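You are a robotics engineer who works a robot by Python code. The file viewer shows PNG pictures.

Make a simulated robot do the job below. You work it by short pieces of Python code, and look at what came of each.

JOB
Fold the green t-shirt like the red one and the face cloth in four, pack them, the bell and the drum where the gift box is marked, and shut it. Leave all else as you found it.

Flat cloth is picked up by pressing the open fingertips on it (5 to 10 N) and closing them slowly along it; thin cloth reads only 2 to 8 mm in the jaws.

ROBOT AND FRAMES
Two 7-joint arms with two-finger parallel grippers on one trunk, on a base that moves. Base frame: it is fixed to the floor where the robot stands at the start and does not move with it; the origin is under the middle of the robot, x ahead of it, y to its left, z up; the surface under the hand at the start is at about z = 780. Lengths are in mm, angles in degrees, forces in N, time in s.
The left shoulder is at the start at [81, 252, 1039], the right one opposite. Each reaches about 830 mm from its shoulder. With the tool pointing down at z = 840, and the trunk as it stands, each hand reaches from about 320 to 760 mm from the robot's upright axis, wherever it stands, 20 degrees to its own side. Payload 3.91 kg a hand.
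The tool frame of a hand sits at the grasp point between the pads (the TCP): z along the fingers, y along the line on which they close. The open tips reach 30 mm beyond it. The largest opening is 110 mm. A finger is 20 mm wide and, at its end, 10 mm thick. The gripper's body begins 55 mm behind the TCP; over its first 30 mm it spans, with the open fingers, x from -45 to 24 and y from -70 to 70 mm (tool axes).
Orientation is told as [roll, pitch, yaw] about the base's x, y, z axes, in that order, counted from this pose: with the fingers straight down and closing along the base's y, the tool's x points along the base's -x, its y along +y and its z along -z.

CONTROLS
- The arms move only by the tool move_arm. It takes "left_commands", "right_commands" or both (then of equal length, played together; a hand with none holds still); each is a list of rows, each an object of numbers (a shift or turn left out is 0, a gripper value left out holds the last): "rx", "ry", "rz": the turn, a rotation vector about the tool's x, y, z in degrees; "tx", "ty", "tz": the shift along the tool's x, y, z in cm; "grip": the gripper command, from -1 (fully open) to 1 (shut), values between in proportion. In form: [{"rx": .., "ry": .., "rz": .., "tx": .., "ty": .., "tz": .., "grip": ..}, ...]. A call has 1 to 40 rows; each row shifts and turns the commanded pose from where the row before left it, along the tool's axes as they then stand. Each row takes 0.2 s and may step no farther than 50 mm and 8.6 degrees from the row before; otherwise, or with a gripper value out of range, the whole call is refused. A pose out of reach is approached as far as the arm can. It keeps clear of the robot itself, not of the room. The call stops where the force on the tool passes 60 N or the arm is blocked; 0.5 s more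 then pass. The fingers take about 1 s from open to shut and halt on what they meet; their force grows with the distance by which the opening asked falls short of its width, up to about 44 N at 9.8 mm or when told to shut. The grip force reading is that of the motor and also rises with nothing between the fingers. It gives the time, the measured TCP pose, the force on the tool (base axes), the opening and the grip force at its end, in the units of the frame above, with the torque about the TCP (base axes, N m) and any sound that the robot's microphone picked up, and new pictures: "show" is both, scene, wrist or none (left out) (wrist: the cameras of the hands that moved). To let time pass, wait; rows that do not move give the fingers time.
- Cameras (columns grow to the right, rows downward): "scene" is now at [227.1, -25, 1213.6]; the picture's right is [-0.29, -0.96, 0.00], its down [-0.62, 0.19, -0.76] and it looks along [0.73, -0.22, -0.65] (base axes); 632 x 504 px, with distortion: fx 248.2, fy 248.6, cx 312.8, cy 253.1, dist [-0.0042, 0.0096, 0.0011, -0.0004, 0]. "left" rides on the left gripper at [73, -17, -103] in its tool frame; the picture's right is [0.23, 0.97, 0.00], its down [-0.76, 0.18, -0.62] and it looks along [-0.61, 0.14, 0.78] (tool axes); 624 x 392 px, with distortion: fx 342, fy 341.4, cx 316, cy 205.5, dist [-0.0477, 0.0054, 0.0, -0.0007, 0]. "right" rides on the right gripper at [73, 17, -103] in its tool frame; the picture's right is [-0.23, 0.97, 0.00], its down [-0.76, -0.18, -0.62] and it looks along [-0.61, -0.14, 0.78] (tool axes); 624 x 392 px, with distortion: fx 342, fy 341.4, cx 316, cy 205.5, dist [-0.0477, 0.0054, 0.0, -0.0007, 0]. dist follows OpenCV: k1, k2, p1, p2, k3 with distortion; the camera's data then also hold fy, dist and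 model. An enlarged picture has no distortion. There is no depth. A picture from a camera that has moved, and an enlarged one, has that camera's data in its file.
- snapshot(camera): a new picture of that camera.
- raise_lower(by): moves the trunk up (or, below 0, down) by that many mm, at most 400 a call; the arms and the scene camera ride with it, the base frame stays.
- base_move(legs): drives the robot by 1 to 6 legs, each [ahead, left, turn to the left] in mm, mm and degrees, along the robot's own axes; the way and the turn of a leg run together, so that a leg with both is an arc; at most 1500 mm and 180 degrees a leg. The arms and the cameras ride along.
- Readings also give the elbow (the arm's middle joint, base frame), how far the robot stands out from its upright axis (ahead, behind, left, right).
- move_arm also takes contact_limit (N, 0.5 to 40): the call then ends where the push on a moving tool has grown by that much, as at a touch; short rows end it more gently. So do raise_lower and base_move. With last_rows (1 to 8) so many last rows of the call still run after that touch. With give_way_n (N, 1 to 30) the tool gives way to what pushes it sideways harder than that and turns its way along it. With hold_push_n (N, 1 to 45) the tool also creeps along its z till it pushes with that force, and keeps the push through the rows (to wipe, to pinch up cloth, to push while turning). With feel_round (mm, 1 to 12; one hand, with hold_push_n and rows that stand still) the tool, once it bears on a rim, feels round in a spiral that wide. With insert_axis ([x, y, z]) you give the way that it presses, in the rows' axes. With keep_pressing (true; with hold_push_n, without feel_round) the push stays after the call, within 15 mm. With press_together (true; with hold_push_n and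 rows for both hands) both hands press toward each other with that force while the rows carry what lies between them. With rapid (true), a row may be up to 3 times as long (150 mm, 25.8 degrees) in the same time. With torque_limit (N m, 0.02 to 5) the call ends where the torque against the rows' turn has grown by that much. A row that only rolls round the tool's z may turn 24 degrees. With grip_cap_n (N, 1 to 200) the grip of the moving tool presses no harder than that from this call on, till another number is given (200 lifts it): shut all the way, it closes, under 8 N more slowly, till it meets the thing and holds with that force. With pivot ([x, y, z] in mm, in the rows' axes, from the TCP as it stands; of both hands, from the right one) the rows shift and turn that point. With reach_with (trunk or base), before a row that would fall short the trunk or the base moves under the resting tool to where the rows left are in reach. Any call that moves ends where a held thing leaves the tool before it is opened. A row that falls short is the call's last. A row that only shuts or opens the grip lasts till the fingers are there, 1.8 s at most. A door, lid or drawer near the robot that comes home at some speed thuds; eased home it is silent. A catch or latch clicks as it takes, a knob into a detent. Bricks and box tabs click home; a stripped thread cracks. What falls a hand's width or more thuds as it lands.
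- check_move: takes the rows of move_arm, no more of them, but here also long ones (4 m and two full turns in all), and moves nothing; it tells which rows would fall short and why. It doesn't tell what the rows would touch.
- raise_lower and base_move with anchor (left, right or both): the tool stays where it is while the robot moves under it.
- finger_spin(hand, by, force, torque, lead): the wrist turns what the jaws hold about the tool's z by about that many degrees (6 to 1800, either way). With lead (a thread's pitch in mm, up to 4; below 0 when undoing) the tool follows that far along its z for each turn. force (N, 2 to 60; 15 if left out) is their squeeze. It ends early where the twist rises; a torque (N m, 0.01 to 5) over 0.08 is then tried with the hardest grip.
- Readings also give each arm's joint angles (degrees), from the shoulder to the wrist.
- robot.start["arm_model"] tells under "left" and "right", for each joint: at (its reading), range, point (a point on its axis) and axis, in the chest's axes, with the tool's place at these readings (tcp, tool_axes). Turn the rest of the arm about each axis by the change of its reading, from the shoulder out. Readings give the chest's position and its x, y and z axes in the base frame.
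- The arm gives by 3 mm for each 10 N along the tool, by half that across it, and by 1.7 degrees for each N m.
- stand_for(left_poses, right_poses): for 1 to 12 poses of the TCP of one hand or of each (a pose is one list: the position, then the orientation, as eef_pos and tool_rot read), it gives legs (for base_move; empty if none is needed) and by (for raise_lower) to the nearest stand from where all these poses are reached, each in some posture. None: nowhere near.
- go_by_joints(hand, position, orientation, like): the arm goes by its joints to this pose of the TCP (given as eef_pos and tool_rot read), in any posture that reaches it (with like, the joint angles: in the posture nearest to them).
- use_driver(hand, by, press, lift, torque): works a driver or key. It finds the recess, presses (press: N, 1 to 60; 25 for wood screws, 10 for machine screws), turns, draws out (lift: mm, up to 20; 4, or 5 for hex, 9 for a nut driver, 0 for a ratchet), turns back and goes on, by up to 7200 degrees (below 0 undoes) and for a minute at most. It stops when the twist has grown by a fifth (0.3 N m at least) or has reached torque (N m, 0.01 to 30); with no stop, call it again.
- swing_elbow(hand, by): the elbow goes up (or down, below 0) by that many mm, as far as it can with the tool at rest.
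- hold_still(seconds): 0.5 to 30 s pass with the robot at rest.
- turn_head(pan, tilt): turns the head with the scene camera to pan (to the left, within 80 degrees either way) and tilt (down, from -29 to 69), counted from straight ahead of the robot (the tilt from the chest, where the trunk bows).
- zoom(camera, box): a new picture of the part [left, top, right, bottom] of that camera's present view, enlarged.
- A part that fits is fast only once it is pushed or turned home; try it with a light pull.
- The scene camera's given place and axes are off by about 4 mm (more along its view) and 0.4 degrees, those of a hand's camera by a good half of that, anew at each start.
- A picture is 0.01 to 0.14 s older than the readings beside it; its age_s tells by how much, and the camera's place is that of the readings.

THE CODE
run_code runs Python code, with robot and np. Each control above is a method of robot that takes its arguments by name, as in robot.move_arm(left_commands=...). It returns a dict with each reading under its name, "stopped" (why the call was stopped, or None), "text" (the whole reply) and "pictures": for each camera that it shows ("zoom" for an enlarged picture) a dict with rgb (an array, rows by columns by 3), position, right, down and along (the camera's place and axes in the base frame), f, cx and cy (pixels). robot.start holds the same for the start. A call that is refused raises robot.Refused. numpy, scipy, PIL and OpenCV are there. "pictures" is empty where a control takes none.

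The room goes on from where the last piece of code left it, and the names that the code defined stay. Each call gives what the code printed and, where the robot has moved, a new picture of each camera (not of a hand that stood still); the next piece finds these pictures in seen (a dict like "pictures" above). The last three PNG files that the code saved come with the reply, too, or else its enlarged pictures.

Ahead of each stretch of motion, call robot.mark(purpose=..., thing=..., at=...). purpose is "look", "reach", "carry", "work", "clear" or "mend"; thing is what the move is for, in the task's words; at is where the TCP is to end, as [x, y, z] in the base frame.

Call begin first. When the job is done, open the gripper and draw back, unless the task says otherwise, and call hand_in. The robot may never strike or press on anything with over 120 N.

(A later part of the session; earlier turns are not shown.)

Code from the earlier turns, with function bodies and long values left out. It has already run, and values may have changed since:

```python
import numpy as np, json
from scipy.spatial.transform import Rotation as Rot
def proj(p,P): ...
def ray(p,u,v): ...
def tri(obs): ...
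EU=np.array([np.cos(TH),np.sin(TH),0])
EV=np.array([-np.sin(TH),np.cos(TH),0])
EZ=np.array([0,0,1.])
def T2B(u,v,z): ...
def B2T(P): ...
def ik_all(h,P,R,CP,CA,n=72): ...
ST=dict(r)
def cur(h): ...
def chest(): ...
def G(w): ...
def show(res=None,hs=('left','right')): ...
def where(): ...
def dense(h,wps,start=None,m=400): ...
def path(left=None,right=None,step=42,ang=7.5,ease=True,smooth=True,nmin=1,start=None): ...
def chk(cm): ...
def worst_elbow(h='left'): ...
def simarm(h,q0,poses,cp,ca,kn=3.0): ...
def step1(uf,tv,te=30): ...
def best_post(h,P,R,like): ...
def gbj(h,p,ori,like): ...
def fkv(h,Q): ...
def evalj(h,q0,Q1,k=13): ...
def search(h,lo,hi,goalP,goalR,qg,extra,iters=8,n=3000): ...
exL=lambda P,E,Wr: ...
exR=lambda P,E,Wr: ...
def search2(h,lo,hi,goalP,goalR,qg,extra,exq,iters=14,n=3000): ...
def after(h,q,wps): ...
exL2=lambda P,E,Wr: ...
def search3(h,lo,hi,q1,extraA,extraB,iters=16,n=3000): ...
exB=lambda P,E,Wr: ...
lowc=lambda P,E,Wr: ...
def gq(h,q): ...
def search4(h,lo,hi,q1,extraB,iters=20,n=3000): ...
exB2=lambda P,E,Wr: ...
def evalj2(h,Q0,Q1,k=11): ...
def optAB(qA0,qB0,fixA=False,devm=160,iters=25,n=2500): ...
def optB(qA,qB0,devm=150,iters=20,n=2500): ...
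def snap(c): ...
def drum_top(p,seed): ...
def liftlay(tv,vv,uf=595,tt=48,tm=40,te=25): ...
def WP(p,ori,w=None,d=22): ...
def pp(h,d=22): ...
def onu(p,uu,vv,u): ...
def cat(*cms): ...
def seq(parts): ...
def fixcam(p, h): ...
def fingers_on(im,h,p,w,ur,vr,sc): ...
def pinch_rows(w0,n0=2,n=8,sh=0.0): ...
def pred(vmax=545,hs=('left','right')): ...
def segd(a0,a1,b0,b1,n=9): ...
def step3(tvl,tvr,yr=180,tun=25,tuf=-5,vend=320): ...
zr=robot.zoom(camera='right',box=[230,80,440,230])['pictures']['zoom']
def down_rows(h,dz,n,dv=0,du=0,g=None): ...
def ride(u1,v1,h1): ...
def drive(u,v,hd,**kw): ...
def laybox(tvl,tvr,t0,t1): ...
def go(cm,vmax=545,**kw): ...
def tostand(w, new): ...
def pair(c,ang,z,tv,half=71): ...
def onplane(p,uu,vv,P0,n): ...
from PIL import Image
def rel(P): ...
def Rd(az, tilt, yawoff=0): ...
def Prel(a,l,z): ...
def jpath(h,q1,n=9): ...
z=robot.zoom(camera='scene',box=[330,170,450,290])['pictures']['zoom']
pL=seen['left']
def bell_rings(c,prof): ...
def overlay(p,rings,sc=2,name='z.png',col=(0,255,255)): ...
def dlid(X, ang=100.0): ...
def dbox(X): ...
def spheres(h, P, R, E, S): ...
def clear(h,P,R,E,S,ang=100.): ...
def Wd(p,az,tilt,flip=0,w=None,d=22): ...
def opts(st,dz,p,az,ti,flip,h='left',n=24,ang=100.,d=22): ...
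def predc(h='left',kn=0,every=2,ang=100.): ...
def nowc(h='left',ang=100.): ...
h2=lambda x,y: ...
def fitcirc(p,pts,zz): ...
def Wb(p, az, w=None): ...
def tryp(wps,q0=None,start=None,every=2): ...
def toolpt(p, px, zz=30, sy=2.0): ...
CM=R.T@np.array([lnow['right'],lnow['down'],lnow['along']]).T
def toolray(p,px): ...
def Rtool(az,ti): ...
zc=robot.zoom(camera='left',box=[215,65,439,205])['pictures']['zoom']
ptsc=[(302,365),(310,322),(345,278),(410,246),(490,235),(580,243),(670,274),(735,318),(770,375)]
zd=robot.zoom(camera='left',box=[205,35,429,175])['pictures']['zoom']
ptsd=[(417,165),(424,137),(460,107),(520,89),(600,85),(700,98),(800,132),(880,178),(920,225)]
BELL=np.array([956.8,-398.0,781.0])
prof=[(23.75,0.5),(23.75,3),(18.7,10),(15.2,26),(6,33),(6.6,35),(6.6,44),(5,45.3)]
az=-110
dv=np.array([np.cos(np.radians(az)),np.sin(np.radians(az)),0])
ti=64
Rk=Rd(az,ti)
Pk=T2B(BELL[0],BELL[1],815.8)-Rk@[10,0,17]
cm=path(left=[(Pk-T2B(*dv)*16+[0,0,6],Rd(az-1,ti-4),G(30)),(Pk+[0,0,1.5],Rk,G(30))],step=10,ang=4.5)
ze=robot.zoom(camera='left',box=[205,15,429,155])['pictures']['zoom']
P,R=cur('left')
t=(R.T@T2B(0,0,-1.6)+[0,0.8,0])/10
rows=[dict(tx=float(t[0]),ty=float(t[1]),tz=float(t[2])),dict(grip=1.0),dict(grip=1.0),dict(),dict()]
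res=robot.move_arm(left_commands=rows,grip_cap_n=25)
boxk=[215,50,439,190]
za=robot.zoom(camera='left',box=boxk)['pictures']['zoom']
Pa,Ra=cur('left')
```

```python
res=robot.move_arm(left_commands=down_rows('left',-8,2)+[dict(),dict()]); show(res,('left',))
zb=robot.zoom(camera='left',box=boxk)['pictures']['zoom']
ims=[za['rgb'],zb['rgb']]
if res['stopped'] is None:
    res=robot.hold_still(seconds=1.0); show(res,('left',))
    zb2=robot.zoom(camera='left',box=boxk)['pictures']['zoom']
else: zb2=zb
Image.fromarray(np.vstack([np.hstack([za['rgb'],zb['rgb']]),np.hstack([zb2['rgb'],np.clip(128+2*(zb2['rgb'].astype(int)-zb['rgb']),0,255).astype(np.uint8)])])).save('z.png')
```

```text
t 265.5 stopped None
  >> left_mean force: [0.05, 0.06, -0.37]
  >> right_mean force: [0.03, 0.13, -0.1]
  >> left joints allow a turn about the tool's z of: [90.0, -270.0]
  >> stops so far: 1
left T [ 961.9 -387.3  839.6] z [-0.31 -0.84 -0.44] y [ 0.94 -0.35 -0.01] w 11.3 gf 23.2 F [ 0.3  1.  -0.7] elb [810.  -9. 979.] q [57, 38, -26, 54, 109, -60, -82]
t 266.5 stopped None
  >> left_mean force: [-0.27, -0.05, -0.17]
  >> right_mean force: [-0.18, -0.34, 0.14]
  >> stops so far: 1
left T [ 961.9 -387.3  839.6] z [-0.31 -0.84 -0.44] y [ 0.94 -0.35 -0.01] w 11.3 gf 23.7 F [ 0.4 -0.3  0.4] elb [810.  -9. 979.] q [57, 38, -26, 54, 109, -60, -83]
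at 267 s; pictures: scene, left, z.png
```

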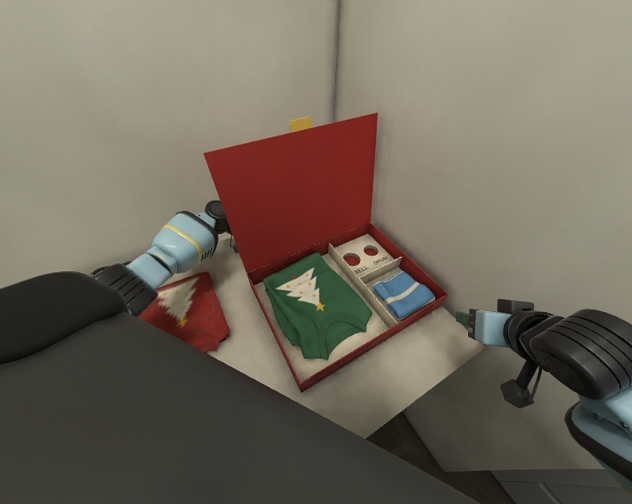

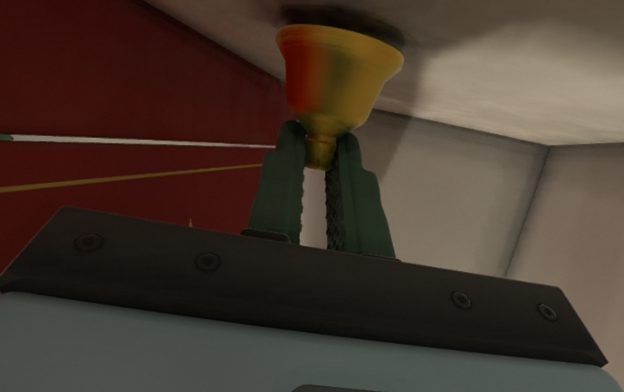

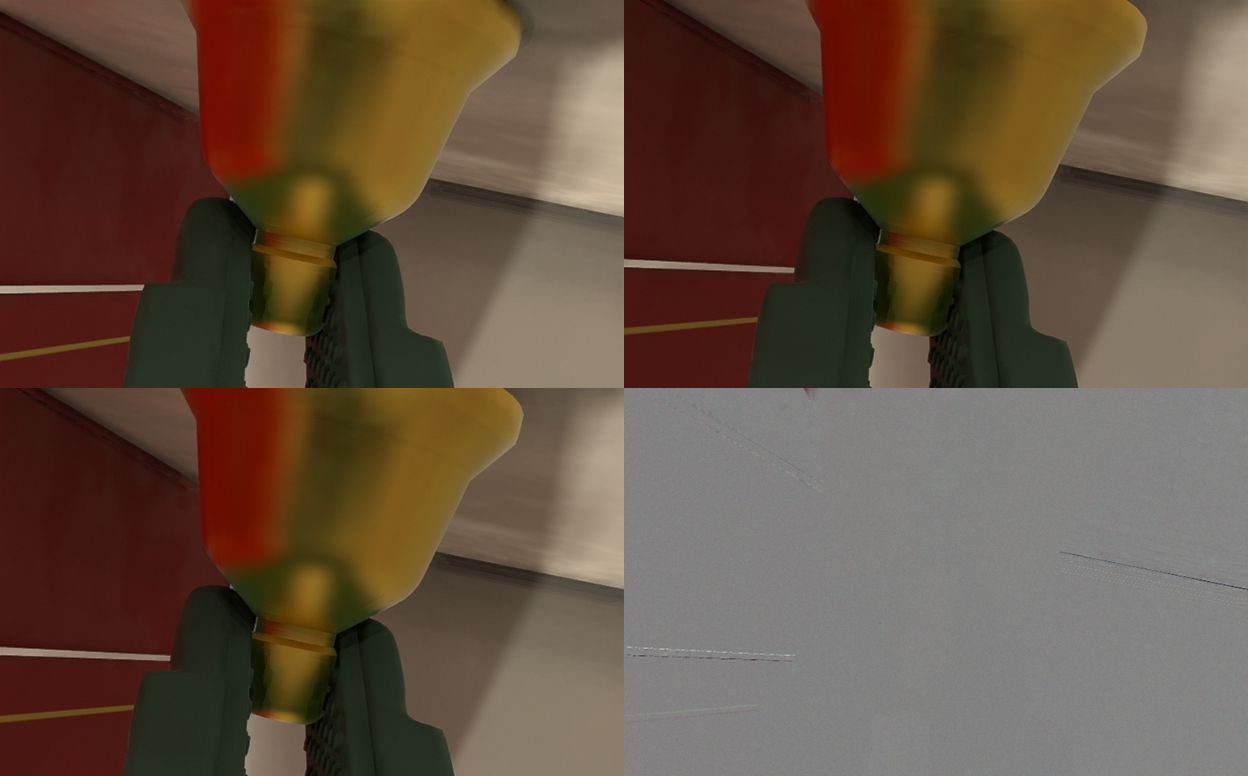

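```python
BT=Ra.T@(T2B(956.8,-398,779.8)-Pa); UPT=Ra.T@EZ; print(BT.round(1),UPT.round(3))
def rings_tool(P,R,BT,UP,prof):
    th=np.linspace(0,2*np.pi,60); e1=np.cross(UP,[0,1,0]); e1/=np.linalg.norm(e1); e2=np.cross(UP,e1)
    return [np.array([P+R@(BT+h*UP+r*(np.cos(t)*e1+np.sin(t)*e2)) for t in th]) for r,h in prof]
prof=[(23.5,0.5),(23.5,3),(18.7,8.5),(15.2,24.5),(5.6,32),(6.6,34.7),(6.6,43.5)]
BT[1]=0.3
zf=robot.zoom(camera='left',box=[190,10,470,185])['pictures']['zoom']
P,R=cur('left'); _=overlay(zf,rings_tool(P,R,BT,UPT,prof))
sn=snap('scene')[0]
zs=robot.zoom(camera='scene',box=[270,235,400,340])['pictures']['zoom']; Image.fromarray(zs['rgb']).save('s.png')
print(proj(z,T2B(690,-385,805)))
```

```text
[43.9  0.1 32.3] [-0.898 -0.005 -0.44 ]
[ 63.66637232 376.59286559]
at 267 s; pictures: z.png, s.png
```

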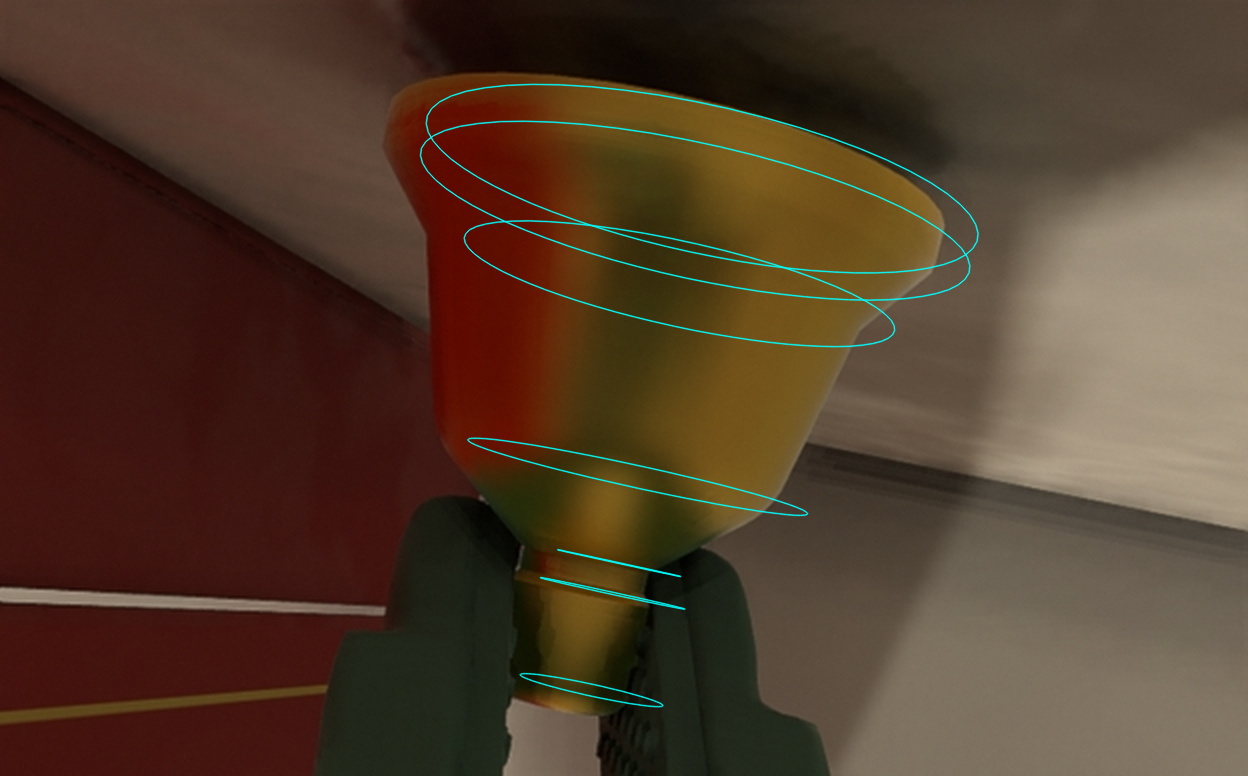

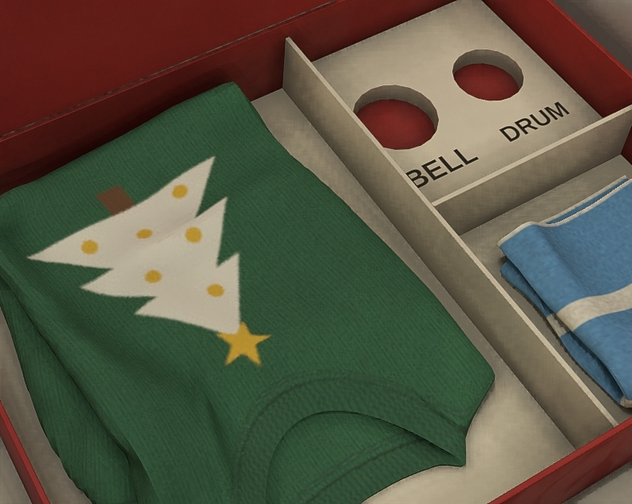

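```python
BT[1]=-2.8
X,e=tri([(zs,243,343),(z,27,378)]); print('star',B2T(X).round(1),e)
X,e=tri([(zs,488,75),(z,152,147)]); print('drum hole',B2T(X).round(1),e)
X,e=tri([(zs,433,205),(z,148,245)]); print('divider cross',B2T(X).round(1),e)
X,e=tri([(zs,243,343),(pL,265,5)]) if False else (None,None)
Rg=Ra.copy(); azg=np.degrees(np.arctan2(Ra[:,2]@EV,Ra[:,2]@EU)); print(azg)
def Wb(p,az,w=None,up=0):
    Rn=Rot.from_rotvec(EZ*np.radians(az-azg)).as_matrix()@Rg
    ax=Rn[:,1].copy(); ax[2]=0; ax/=np.linalg.norm(ax)
    Rn=Rot.from_rotvec(ax*np.radians(up)).as_matrix()@Rn
    return (T2B(*p)-Rn@BT,Rn,None if w is None else G(w))
print(np.degrees(np.arccos(-Wb((0,0,0),-65,up=7)[1][2,2])))
P,R=cur('left'); print(B2T(P+R@BT).round(1))
wps=[Wb((965,-350,805),-109),Wb((962,-260,828),-106),Wb((935,-192,848),-104),Wb((868,-178,864),-104),Wb((792,-205,872),-102,up=2),Wb((757,-290,872),-93,up=4),Wb((760,-410,870),-78,up=6),Wb((783,-505,862),-68,up=7),Wb((795,-536,846),-66,up=7)]
cm=tryp(wps); chk(cm)
```

```text
star [ 706.6 -368.2  802.8] [array([-0.3, -0.7]), array([0.5, 0.4])]
drum hole [ 798.5 -603.3  799.8] [array([-0.4, -0.8]), array([0.5, 0.5])]
divider cross [ 713.6 -492.   833.5] [array([0.3, 0.4]), array([-0.2, -0.3])]
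-110.57947677857976
56.90212071727
[ 955.5 -395.2  786. ]
   [ 965. -350.  805.] [51, 45, -23, 64, 112, -60, -79] [815.  40. 987.] [37. 63. 58. 32.] 0
   [ 965. -274.  824.] [35, 56, -14, 77, 119, -56, -78] [ 810.  120. 1005.] [38. 82. 66. 51.] 0
   [ 940. -201.  845.] [8, 65, 4, 92, 129, -50, -80] [ 790.  202. 1043.] [ 87. 131.  97.  72.] 0
   [ 874. -177.  863.] [-17, 64, 24, 110, 126, -43, -74] [ 756.  251. 1062.] [ 96. 146. 164.  90.] 0
   [ 800. -201.  872.] [-28, 69, 25, 126, 113, -25, -58] [ 765.  258. 1096.] [ 58. 122. 244. 103.] 0
   [ 762. -262.  872.] [15, 81, -25, 133, 33, -15, 31] [ 824.  197. 1121.] [ 50.  95. 259. 108.] 0
   [ 754. -340.  872.] [32, 57, -32, 131, 30, -42, 28] [ 803.  131. 1001.] [ 58.  54. 280. 111.] 0
   [ 762. -417.  870.] [43, 39, -36, 121, 20, -57, 31] [778.  38. 945.] [ 62.  48. 305. 107.] 0
   [ 780. -492.  864.] [52, 26, -39, 106, 12, -61, 33] [755. -45. 933.] [ 52.  44. 303.  95.] 0
   [ 795. -536.  846.] [56, 20, -40, 93, 8, -58, 34] [740. -86. 935.] [ 37.  26. 291.  90.] 0
   [ 795. -536.  846.] [56, 20, -40, 93, 8, -58, 34] [740. -86. 935.] [ 37.  26. 291.  90.] 0
bell-lid 33 bell-box 19
check: every row is in reach rows 20
at 267 s; pictures: scene
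```

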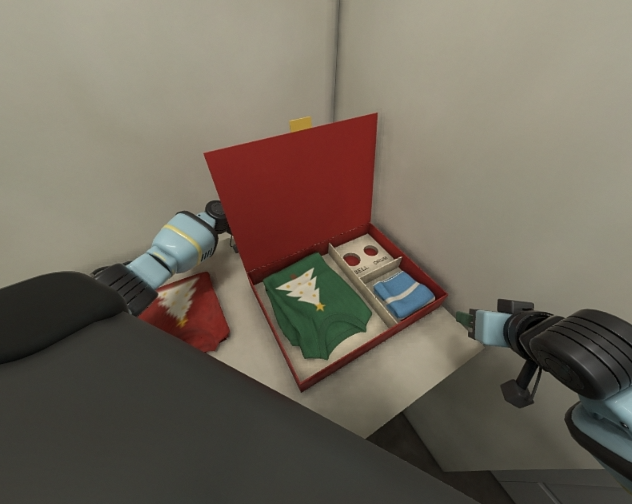

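```python
for nm,wps in [('C',[Wb((965,-350,803),-111,up=2),Wb((962,-260,822),-112,up=5),Wb((930,-194,845),-113,up=7),Wb((862,-182,862),-114,up=8),Wb((785,-210,870),-112,up=8),Wb((750,-295,870),-102,up=8),Wb((757,-410,868),-82,up=7),Wb((783,-505,860),-68,up=6),Wb((795,-536,846),-66,up=5)])]:
    print(nm); cm=tryp(wps,every=1); chk(cm)
```

```text
C
   [ 960. -379.  793.] [56, 41, -26, 57, 110, -61, -82] [814.   4. 986.] [35. 57. 59. 22.] 0
   [ 965. -349.  803.] [53, 45, -24, 62, 111, -62, -80] [819.  33. 992.] [38. 66. 54. 36.] 0
   [ 967. -310.  812.] [48, 51, -22, 68, 113, -62, -78] [ 821.   69. 1000.] [37. 72. 52. 47.] 0
   [ 964. -272.  819.] [41, 56, -19, 74, 116, -62, -78] [ 820.  105. 1012.] [39. 86. 55. 57.] 0
   [ 953. -235.  829.] [32, 62, -14, 81, 120, -60, -78] [ 816.  145. 1031.] [ 55. 107.  66.  70.] 0
   [ 936. -201.  841.] [19, 69, -7, 89, 125, -57, -79] [ 811.  183. 1060.] [ 79. 132.  83.  85.] 0
   [ 911. -184.  852.] [4, 73, 3, 97, 129, -52, -79] [ 806.  208. 1087.] [ 80. 144. 107.  97.] 0
   [ 870. -181.  861.] [-11, 74, 16, 107, 127, -47, -75] [ 796.  227. 1100.] [ 68. 137. 148. 107.] 0
   [ 833. -191.  866.] [-17, 74, 19, 116, 122, -41, -68] [ 793.  233. 1105.] [ 42. 124. 186. 113.] 0
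   [ 797. -205.  870.] [-21, 77, 19, 123, 116, -33, -60] [ 798.  231. 1117.] [ 33. 111. 225. 116.] 0
   [ 771. -224.  870.] [-22, 85, 13, 128, 110, -19, -49] [ 821.  210. 1151.] [ 41. 103. 257. 117.] 0
   [ 755. -263.  870.] [-31, 110, 11, 130, 119, 8, -44] [ 864.  112. 1235.] [ 41.  93. 219. 117.] 0
   [ 750. -302.  870.] [-36, 125, 14, 129, 131, 23, -44] [ 871.   33. 1267.] [ 47.  79. 213. 116.] 0
   [ 748. -340.  870.] [-39, 135, 17, 128, 144, 33, -44] [ 864.  -28. 1279.] [ 55.  58. 220. 115.] 0
   [ 751. -379.  869.] [-42, 144, 21, 125, 155, 40, -42] [ 851.  -78. 1282.] [ 60.  50. 233. 114.] 0
   [ 759. -417.  868.] [-46, 146, 26, 120, 162, 42, -43] [ 847.  -99. 1269.] [ 60.  48. 237. 112.] 5
   [ 769. -455.  866.] [-51, 147, 31, 113, 163, 42, -43] [ 849. -107. 1246.] [ 57.  45. 237. 109.] 16
   [ 779. -492.  862.] [-58, 147, 38, 105, 163, 42, -44] [ 850. -114. 1214.] [ 52.  40. 238. 104.] 26
   [ 789. -521.  854.] [-66, 147, 46, 98, 163, 41, -48] [ 850. -119. 1178.] [ 45.  31. 240.  95.] 30
   [ 795. -536.  846.] [-66, 147, 46, 96, 163, 40, -47] [ 849. -120. 1177.] [ 39.  21. 245.  85.] 35
   [ 795. -536.  846.] [-66, 147, 46, 96, 163, 40, -47] [ 849. -120. 1177.] [ 39.  21. 245.  85.] 35
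bell-lid 29 bell-box 17
check: every row is in reach rows 20
at 267 s; pictures: scene
```

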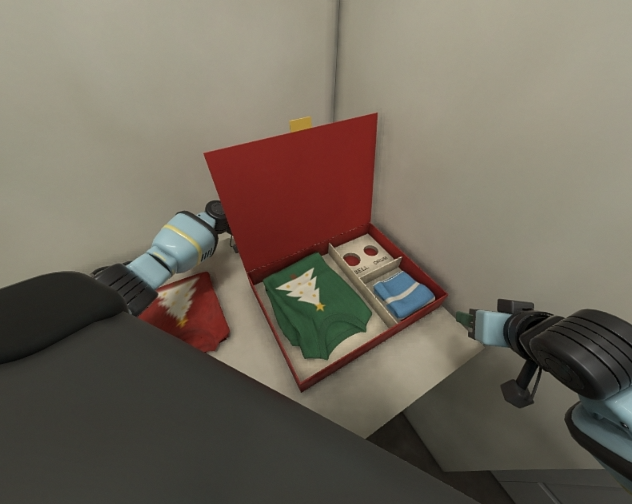

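```python
robot.mark(purpose='carry',thing='bell',at=[float(x) for x in Wb((795,-536,788),-66,up=4)[0]])
cm=path(left=[Wb((963,-350,802),-109),Wb((962,-260,820),-106),Wb((945,-195,838),-104)],step=30); predc(every=3)
res=go(cm); nowc()
zf2=robot.zoom(camera='left',box=[190,10,470,185])['pictures']['zoom']
P,R=cur('left'); _=overlay(zf2,rings_tool(P,R,BT,UPT,prof))
if res['stopped'] is None:
    cp,ca=chest(); wm=(P,R)
    sol=[(q,B2T(e)) for q,e,mg in ik_all('left',P,R,cp,ca,n=120) if mg>10 and q[1]<90 and q[5]<0 and q[2]<60]
    for zt in (965,985):
        q0,e=min(sol,key=lambda x:abs(x[1][2]-zt)+1000*(x[1][1]<0)); print('start',q0.round(),e.round())
        wps2=[Wb((868,-178,862),-102),Wb((792,-205,872),-98,up=2),Wb((757,-290,872),-90,up=3),Wb((760,-410,870),-77,up=4),Wb((783,-505,862),-68,up=4),Wb((795,-536,846),-66,up=4)]
        _=tryp(wps2,q0)
```

```text
[ 964. -346.  849.] [48, 47, -21, 67, 113, -59, -79] [814.  55. 988.] [35. 62. 61. 32.] 0
   [ 961. -265.  865.] [29, 58, -11, 80, 121, -55, -79] [ 805.  140. 1009.] [47. 89. 72. 48.] 0
   [ 946. -205.  882.] [8, 64, 5, 90, 129, -51, -81] [ 788.  202. 1040.] [ 93. 134.  93.  65.] 0
   [ 946. -205.  882.] [8, 64, 5, 90, 129, -51, -81] [ 788.  202. 1040.] [ 93. 134.  93.  65.] 0
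 pred left elb v 1 189 minz 979 err 0 mg 48 end [10, 55, 12, 90, 116, -60, -74] [767. 189. 998.]
check: every row is in reach rows 9
t 268.8 stopped None
  >> left joints allow a turn about the tool's z of: [100.0, -270.0]
  >> stops so far: 1
left T [ 950.3 -184.4  890.1] z [-0.22 -0.87 -0.44] y [ 0.97 -0.24  0.  ] w 11.3 gf 23.5 F [ 0.8  0.2 -0.3] elb [ 790.  202. 1039.] q [7, 65, 4, 90, 130, -50, -82]
right T [ 463.9 -578.6  934. ] z [ 0.46 -0.38 -0.8 ] y [ 0.62  0.79 -0.02] w 55.2 gf 0.0 F [-0.   0.1  0.4] elb [  93. -518.  966.] q [55, 36, -43, 125, 30, -90, 39]
clear lid/box/wall/table [ 95. 135.  94.  63.]
start [ 13.  47.  18.  90. 107. -68. -72.] [748. 171. 965.]
   [ 899. -177.  854.] [1, 45, 26, 104, 105, -64, -65] [716. 208. 966.] [ 99. 148. 143.  81.] 0
   [ 828. -190.  869.] [-7, 42, 27, 122, 95, -56, -51] [684. 232. 965.] [ 71. 134. 221.  98.] 0
   [ 773. -229.  872.] [-6, 40, 17, 134, 73, -50, -30] [674. 223. 951.] [ 57. 110. 284. 105.] 0
   [ 755. -306.  872.] [11, 31, 1, 134, 46, -57, -11] [674. 140. 900.] [ 55.  71. 311.  62.] 0
   [ 756. -383.  871.] [24, 19, -9, 127, 26, -64, -3] [656.  47. 871.] [ 65.  43. 318.  33.] 0
   [ 771. -457.  868.] [34, 9, -14, 114, 12, -64, 2] [642. -34. 871.] [ 60.  41. 310.  33.] 0
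   [ 789. -522.  855.] [42, 2, -15, 99, 3, -59, 6] [633. -95. 885.] [ 46.  28. 298.  47.] 0
   [ 795. -536.  846.] [44, 1, -15, 94, 1, -56, 6] [ 633. -106.  889.] [ 39.  19. 293.  51.] 0
bell-lid 31 bell-box 19
start [ 11.  51.  15.  90. 111. -63. -73.] [757. 182. 981.]
   [ 899. -177.  854.] [-2, 50, 24, 104, 110, -59, -67] [727. 220. 986.] [ 99. 148. 143.  81.] 0
   [ 828. -190.  869.] [-11, 48, 26, 122, 98, -49, -52] [700. 247. 992.] [ 71. 134. 221.  98.] 0
   [ 773. -229.  872.] [-9, 47, 15, 134, 73, -42, -27] [700. 238. 982.] [ 57. 110. 284. 105.] 0
   [ 755. -306.  872.] [11, 37, -2, 134, 45, -53, -6] [697. 152. 917.] [ 55.  71. 311.  79.] 0
   [ 756. -383.  871.] [25, 23, -12, 127, 26, -62, 2] [676.  56. 880.] [ 65.  43. 318.  42.] 0
   [ 771. -457.  868.] [35, 13, -17, 114, 13, -63, 6] [660. -27. 875.] [ 60.  41. 310.  38.] 0
   [ 789. -522.  855.] [43, 5, -19, 99, 3, -58, 10] [649. -89. 888.] [ 46.  28. 298.  50.] 0
   [ 795. -536.  846.] [45, 4, -19, 94, 2, -56, 10] [ 648. -100.  892.] [ 39.  19. 293.  54.] 0
bell-lid 31 bell-box 19
at 269 s; pictures: scene, left, z.png
```

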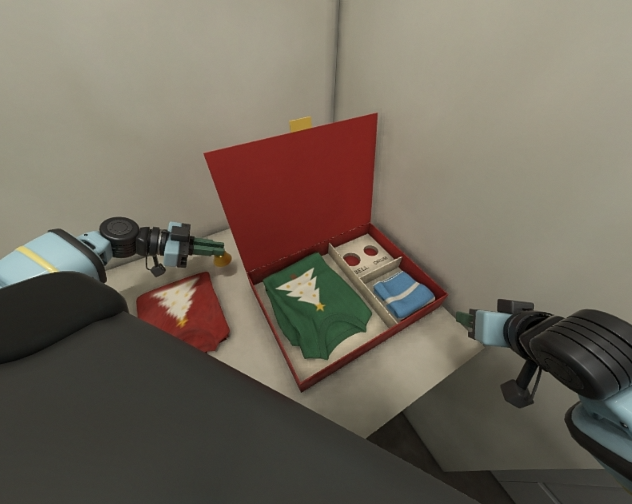

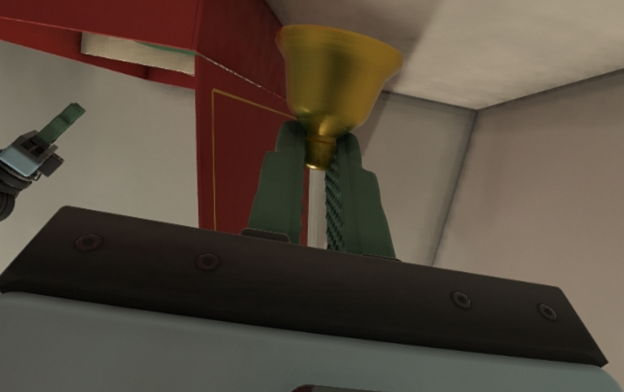

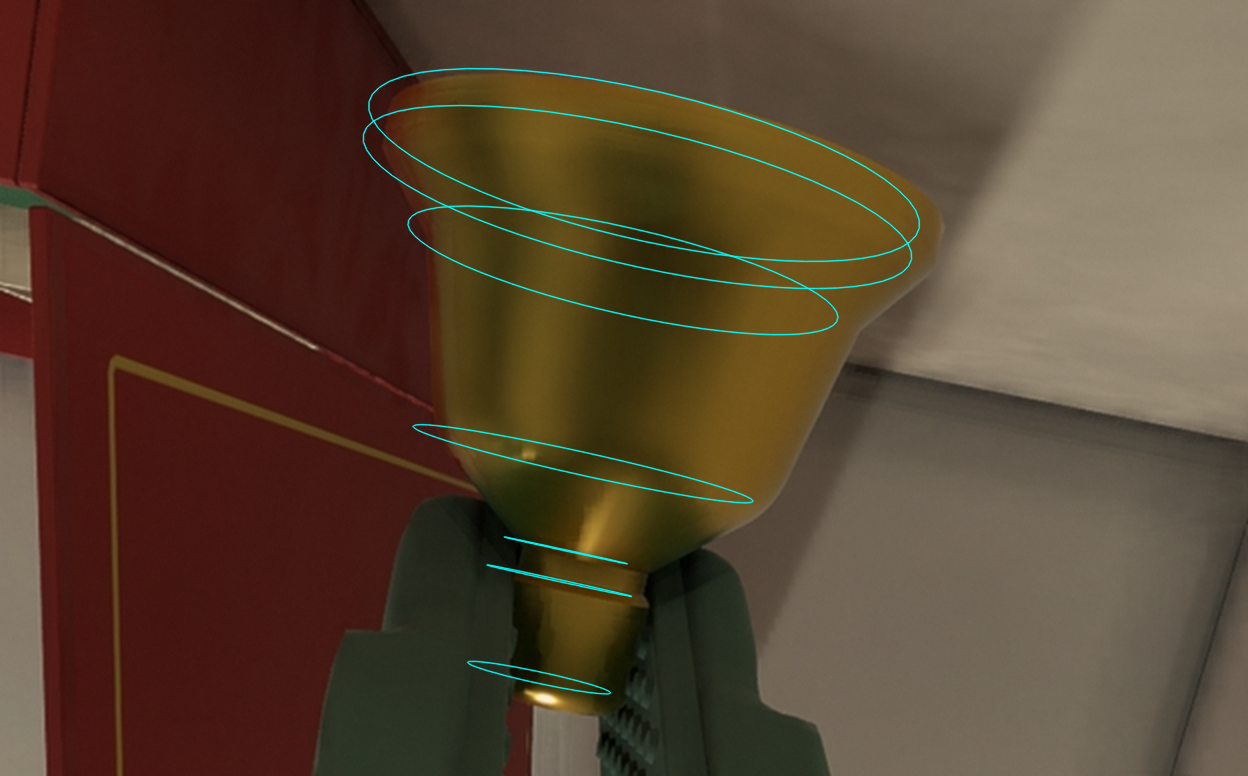

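```python
lw=dict(seen['left']); lw.update(position=np.array([73.,-17,-103])-0.3*CM[:,0]+0.6*CM[:,1]*0,right=CM[:,0],down=CM[:,1],along=CM[:,2])
for y in (-2,-1,0):
    rg=rings_tool(np.zeros(3),np.eye(3),np.array([BT[0],y,BT[2]]),UPT,[(23.6,2)])[0]; uv=proj(lw,rg); print(y,uv[:,0].min().round(1),uv[:,0].max().round(1),uv[:,1].min().round(1))
im=lw['rgb'].astype(int); m=(im[...,0]>70)&(im[...,2]<0.45*im[...,0])&(im[...,1]>0.55*im[...,0]); m[:,:250]=0; m[90:]=0
print(np.where(m.any(0))[0][[0,-1]],np.where(m.any(1))[0][0])
res=robot.swing_elbow(hand='left',by=-30); show(res,('left',))
cm=tryp(wps2)
cm=path(left=wps2,step=34)
qs=simarm('left',ST['left_joint angles'],path.pos['left'],*chest(),0)
assert max(q[0][5] for q in qs)<-25 and max(q[0][1] for q in qs)<75
res=go(cm); nowc()
P,R=cur('left'); print('base at',B2T(P+R@BT).round(1))
zs2=robot.zoom(camera='scene',box=[305,205,405,285])['pictures']['zoom']
_=overlay(zs2,rings_tool(P,R,BT,UPT,prof[:1])+bell_rings((795,-536,798),[(25.5,0)]))
```

```text
-2 275.2 400.9 27.1
-1 277.9 403.5 27.9
0 280.6 406.1 28.7
[277 401] 24
t 269.7 stopped None
  >> stops so far: 1
left T [ 950.3 -184.4  890.6] z [-0.22 -0.87 -0.44] y [ 0.97 -0.24  0.  ] w 11.3 gf 23.4 F [ 0.2  0.1 -0.2] elb [ 774.  198. 1016.] q [8, 59, 9, 91, 122, -55, -77]
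   [ 899. -177.  854.] [-8, 59, 21, 104, 120, -50, -72] [ 750.  237. 1029.] [ 99. 148. 143.  81.] 0
   [ 828. -191.  869.] [-21, 60, 26, 122, 109, -36, -56] [ 735.  263. 1050.] [ 71. 134. 221.  98.] 0
   [ 773. -229.  872.] [-18, 67, 13, 134, 70, -22, -14] [ 764.  248. 1069.] [ 57. 110. 284. 105.] 0
   [ 755. -306.  872.] [13, 48, -9, 134, 42, -45, 6] [742. 168. 956.] [ 55.  71. 311. 107.] 0
   [ 756. -383.  871.] [28, 32, -19, 127, 25, -58, 12] [717.  71. 900.] [ 65.  43. 318.  63.] 0
   [ 771. -457.  868.] [38, 20, -23, 114, 13, -61, 15] [698. -15. 888.] [ 60.  41. 310.  50.] 0
   [ 789. -522.  855.] [46, 11, -25, 99, 5, -58, 18] [682. -79. 895.] [ 46.  28. 298.  58.] 0
   [ 795. -536.  846.] [48, 10, -25, 94, 3, -56, 19] [680. -90. 898.] [ 39.  19. 293.  61.] 0
bell-lid 31 bell-box 19
Traceback (most recent call last):
  File "code158", line 10, in <module>
    assert max(q[0][5] for q in qs)<-25 and max(q[0][1] for q in qs)<75
           ^^^^^^^^^^^^^^^^^^^^^^^^^^^^^^^^^^^^^^^^^^^^^^^^^^^^^^^^^^^^
AssertionError
at 270 s; pictures: scene
```

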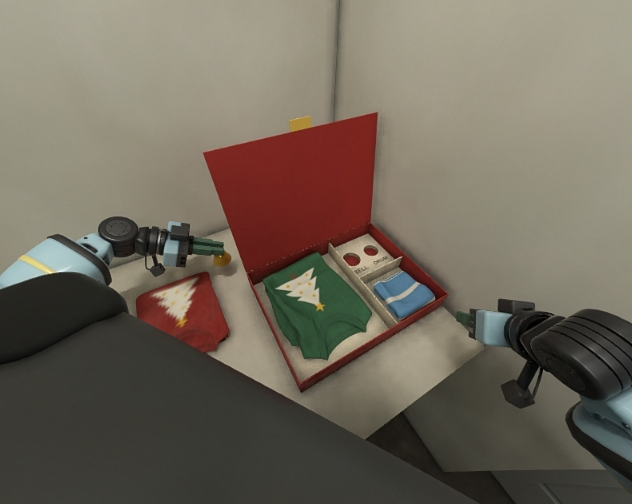

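```python
BT[1]=-1.3
wps2=[Wb((868,-178,868),-102,up=4),Wb((792,-205,885),-98,up=8),Wb((757,-290,888),-90,up=8),Wb((760,-410,880),-77,up=6),Wb((783,-505,864),-68,up=4),Wb((795,-536,846),-66,up=4)]
cm=tryp(wps2)
cm=path(left=wps2,step=34)
qs=simarm('left',ST['left_joint angles'],path.pos['left'],*chest(),0)
print(max(q[0][5] for q in qs),max(q[0][1] for q in qs))
assert max(q[0][5] for q in qs)<-25 and max(q[0][1] for q in qs)<78
res=go(cm); nowc()
P,R=cur('left'); print('base at',B2T(P+R@BT).round(1))
zs2=robot.zoom(camera='scene',box=[305,205,405,285])['pictures']['zoom']
_=overlay(zs2,rings_tool(P,R,BT,UPT,prof[:1])+bell_rings((795,-536,798),[(25.5,0)]))
```

```text
[ 901. -178.  857.] [-9, 61, 21, 105, 119, -49, -69] [ 757.  237. 1039.] [ 94. 148. 144.  89.] 0
   [ 831. -189.  878.] [-23, 65, 28, 124, 103, -36, -47] [ 754.  260. 1073.] [ 63. 141. 220. 119.] 0
   [ 775. -225.  887.] [-18, 73, 17, 137, 65, -27, -2] [ 786.  238. 1096.] [ 55. 126. 284. 133.] 0
   [ 756. -304.  888.] [21, 57, -16, 136, 42, -49, 16] [785. 159. 993.] [ 59.  91. 298. 134.] 0
   [ 756. -382.  883.] [35, 38, -25, 128, 26, -61, 21] [757.  66. 928.] [ 68.  62. 318.  90.] 0
   [ 771. -457.  874.] [43, 26, -30, 115, 14, -62, 24] [732. -12. 908.] [ 62.  50. 311.  70.] 0
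   [ 789. -522.  855.] [49, 16, -32, 99, 6, -58, 26] [711. -72. 908.] [ 47.  28. 300.  71.] 0
   [ 795. -536.  846.] [50, 15, -32, 94, 4, -56, 26] [707. -84. 910.] [ 41.  19. 295.  72.] 0
bell-lid 32 bell-box 22
-28.475269794764092 72.86129772201322
 pred left elb v -79 253 minz 922 err 0 mg 7 end [54, 20, -39, 94, 5, -55, 34] [735. -79. 927.]
check: every row is in reach rows 17
t 273.6 stopped None
  >> left joints allow a turn about the tool's z of: [300.0, -80.0]
  >> stops so far: 1
left T [ 794.5 -533.5  899.4] z [ 0.36 -0.79 -0.5 ] y [ 0.91  0.41 -0.  ] w 11.3 gf 23.4 F [ 0.1  0.  -0.7] elb [702. -89. 911.] q [50, 13, -31, 94, 3, -56, 25]
right T [ 464.  -578.6  934.2] z [ 0.46 -0.38 -0.8 ] y [ 0.62  0.79 -0.02] w 55.2 gf 0.1 F [-0.  -0.2 -0.2] elb [  97. -516.  964.] q [55, 36, -43, 125, 30, -90, 39]
clear lid/box/wall/table [ 41.  18. 295.  73.]
base at [ 795.7 -539.5  845.2]
at 274 s; pictures: scene, left, z.png
```

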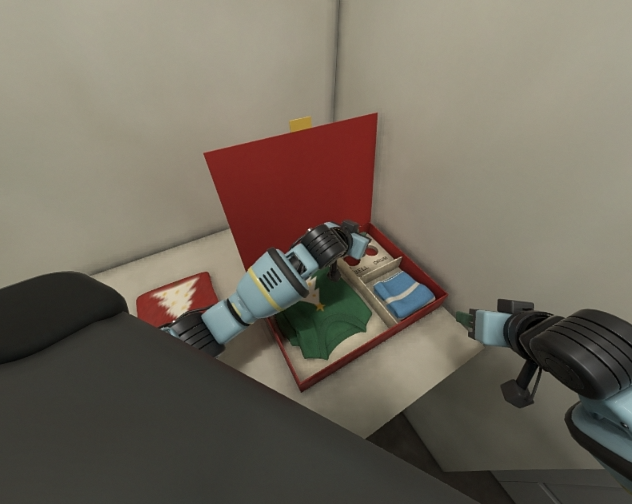

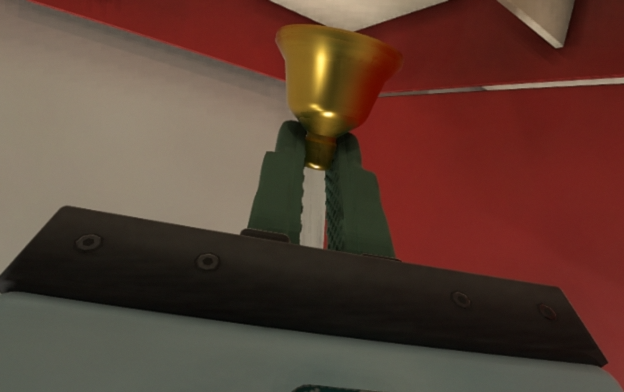

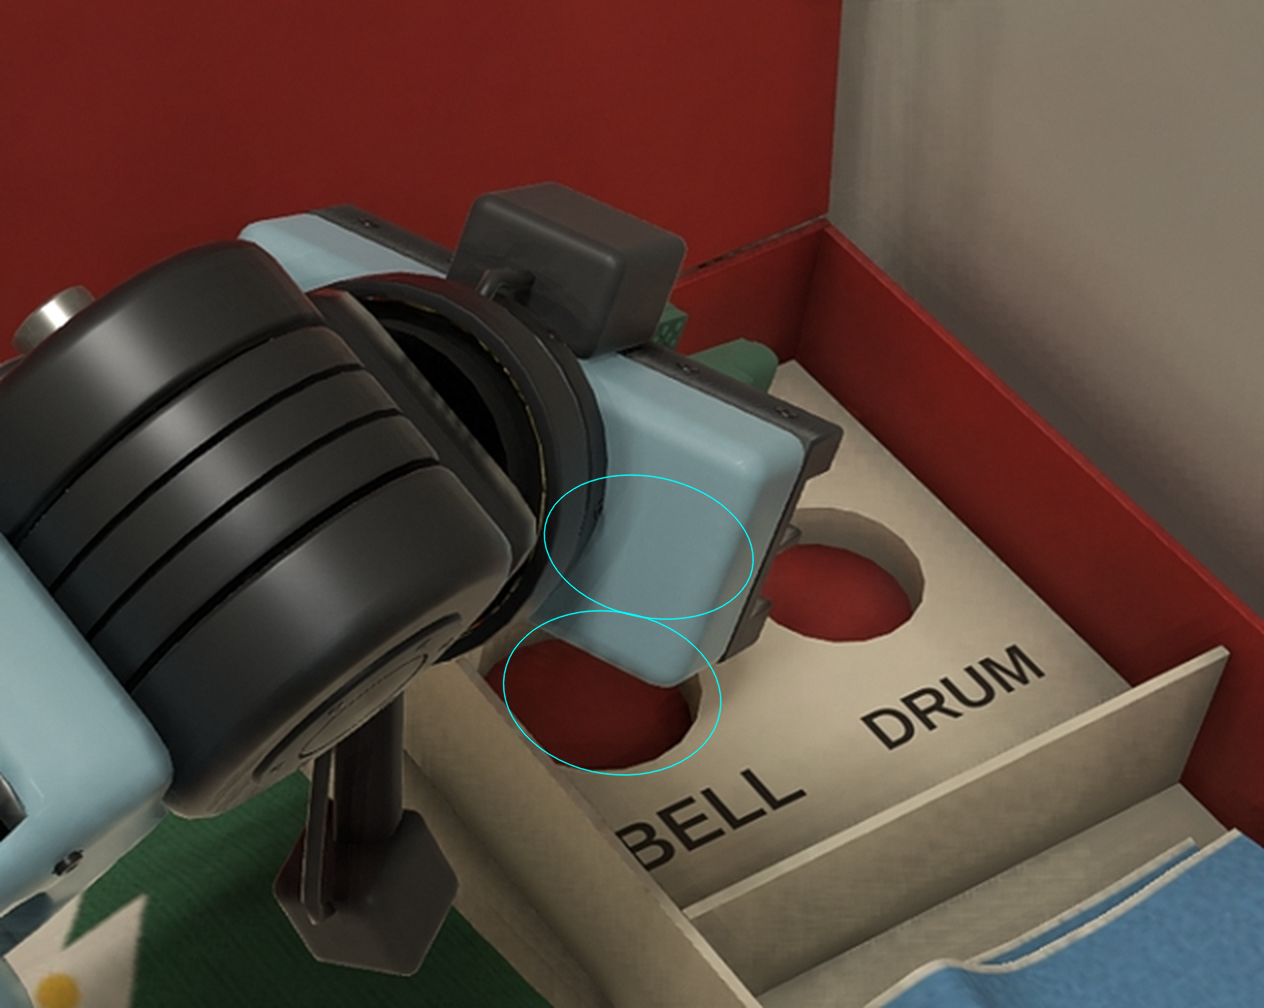

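```python
cm=path(left=[Wb((795,-536,806),-66,up=4)],step=14); predc(every=9)
res=go(cm,contact_limit=5); nowc()
P,R=cur('left'); print('base at',B2T(P+R@BT).round(1))
rp=fixcam(snap('right')[0],'right'); c=proj(rp,T2B(795,-536,815)); print(c,B2T(rp['position']).round())
bx=[int(c[0])-56,int(c[1])-35,int(c[0])+56,int(c[1])+35]
zr=fixcam(robot.zoom(camera='right',box=bx)['pictures']['zoom'],'right')
Image.fromarray(zr['rgb']).resize((1248,776),Image.LANCZOS).rotate(180).save('r.png')
_=overlay(zr,rings_tool(P,R,BT,UPT,prof[:1])+bell_rings((795,-536,798),[(25.5,0)]))
```

```text
[ 802. -547.  849.] [47, 13, -31, 90, 2, -49, 26] [693. -78. 902.] [ 34. -21. 295.  43.] 0
 pred left elb v -86 -74 minz 912 err 0 mg 37 end [50, 17, -37, 90, 2, -49, 33] [714. -74. 913.]
check: every row is in reach rows 5
t 275.6 stopped None
  >> left joints allow a turn about the tool's z of: [310.0, -80.0]
  >> stops so far: 1
left T [ 793.2 -529.8  859.5] z [ 0.35 -0.79 -0.5 ] y [ 0.91  0.41 -0.01] w 11.3 gf 22.7 F [ 0.2 -0.1  0.2] elb [690. -74. 902.] q [47, 13, -31, 90, 2, -49, 26]
right T [ 464.  -578.6  934.2] z [ 0.46 -0.38 -0.8 ] y [ 0.62  0.79 -0.02] w 55.2 gf 0.2 F [-0.3 -0.2  0.4] elb [  97. -516.  964.] q [55, 36, -43, 125, 30, -90, 39]
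clear lid/box/wall/table [ 34. -22. 295.  42.]
base at [ 794.  -535.9  805.4]
[569.15476366 109.73839908] [ 380. -492.  971.]
Traceback (most recent call last):
  File "code160", line 6, in <module>
    zr=fixcam(robot.zoom(camera='right',box=bx)['pictures']['zoom'],'right')
              ~~~~~~~~~~^^^^^^^^^^^^^^^^^^^^^^^
Refused: 625 is not a number from 0 to 624
at 276 s; pictures: scene, left
```

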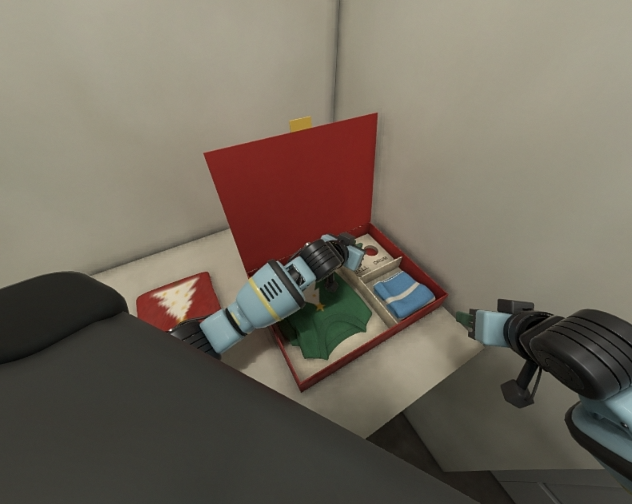

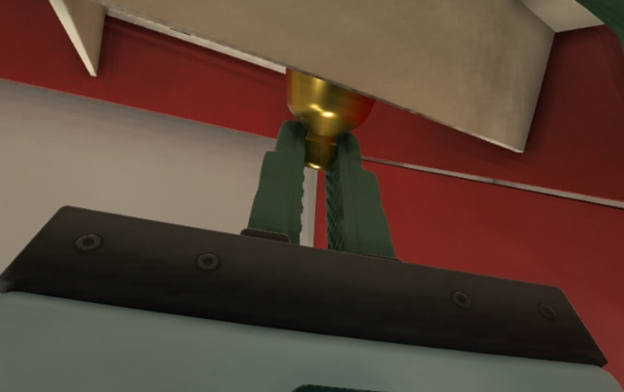

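```python
bx=[510,70,622,140]
zr=fixcam(robot.zoom(camera='right',box=bx)['pictures']['zoom'],'right')
_=overlay(zr,rings_tool(P,R,BT,UPT,prof[:1])+bell_rings((795,-536,798),[(25.5,0)]))
Image.fromarray(zr['rgb']).resize((1248,776),Image.LANCZOS).save('r.png')
```

```text
at 276 s; pictures: z.png, r.png
```

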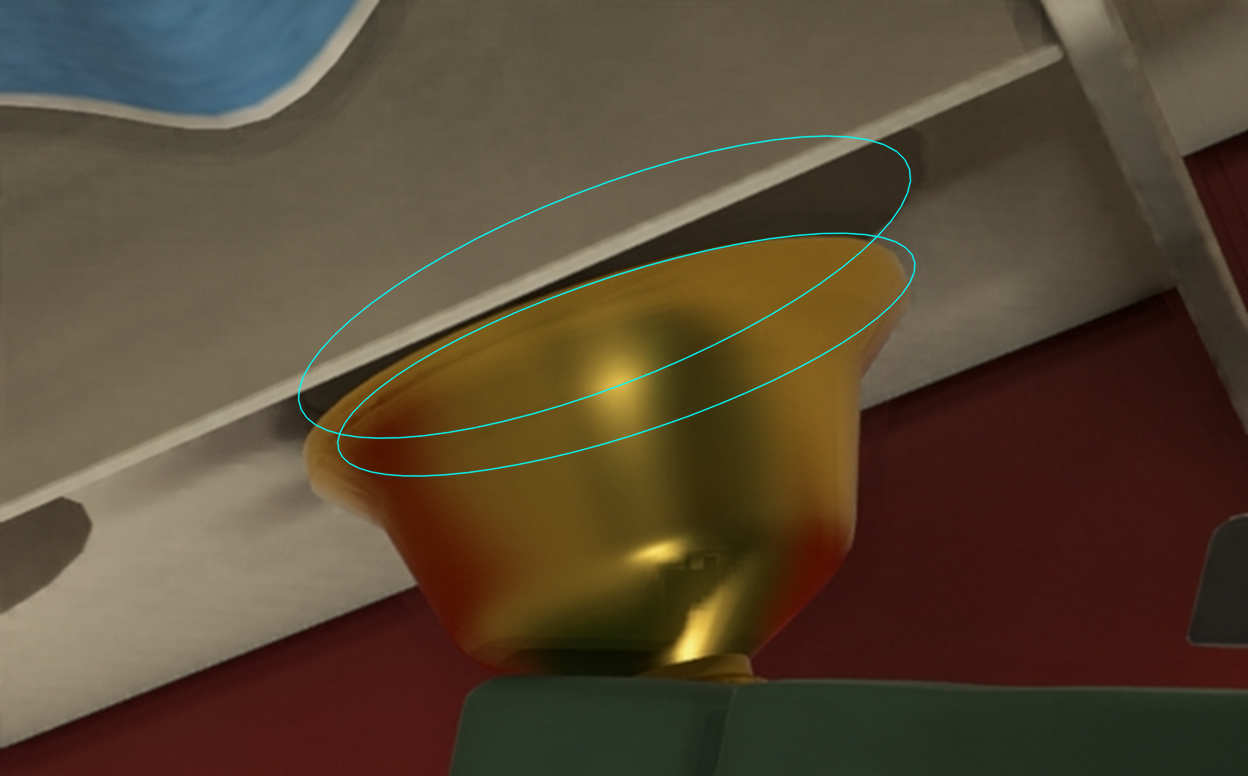

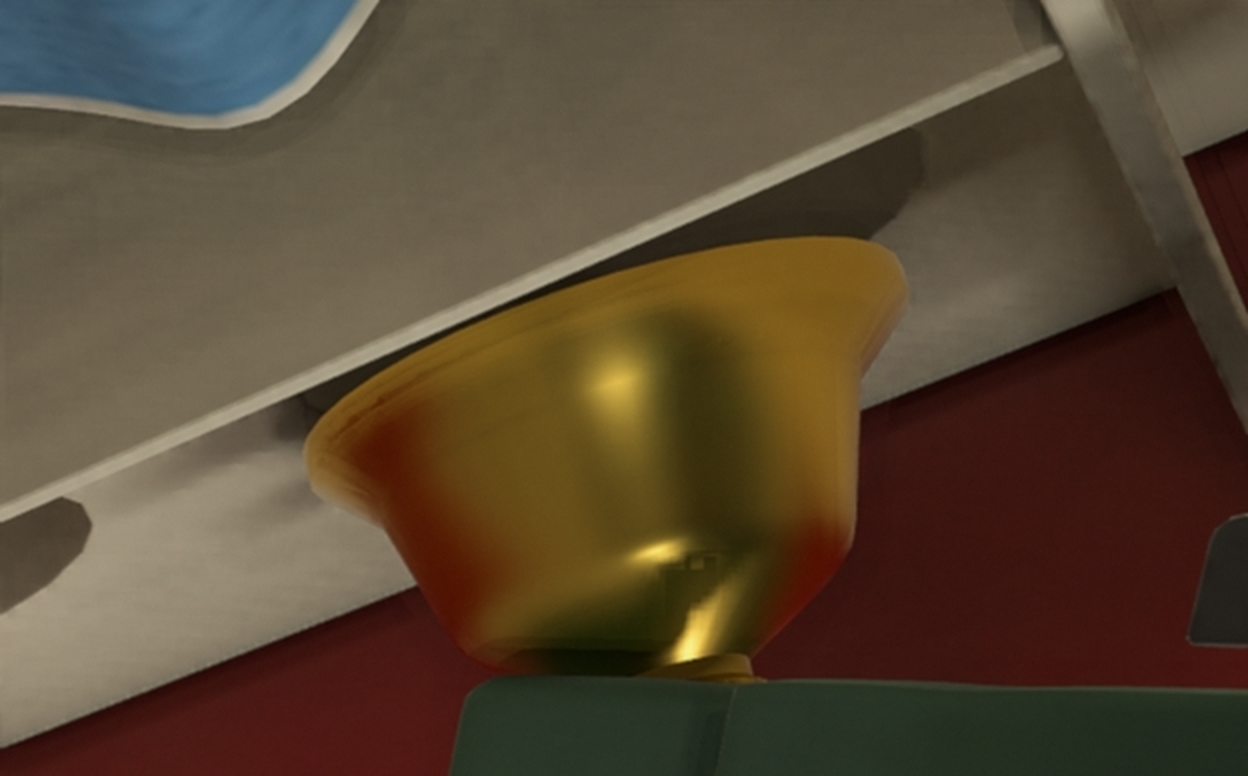

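```python
rows=down_rows('left',2,1,dv=2.8,du=0.6)+down_rows('left',17,6)
res=robot.move_arm(left_commands=rows,contact_limit=2.5); show(res,('left',))
P,R=cur('left'); print('base at',B2T(P+R@BT).round(1))
zr=fixcam(robot.zoom(camera='right',box=[510,62,622,132])['pictures']['zoom'],'right')
_=overlay(zr,rings_tool(P,R,BT,UPT,prof[:1])+bell_rings((795,-536,798),[(25.5,0)]))
```

```text
t 277.4 stopped None
  >> left joints allow a turn about the tool's z of: [310.0, -80.0]
  >> stops so far: 1
left T [ 793.7 -525.8  840.4] z [ 0.35 -0.79 -0.5 ] y [ 0.91  0.41 -0.01] w 11.3 gf 23.1 F [ 0.7 -0.4  0.1] elb [689. -72. 896.] q [46, 13, -31, 88, 1, -46, 26]
base at [ 794.6 -531.9  786.3]
at 277 s; pictures: scene, left, z.png
```

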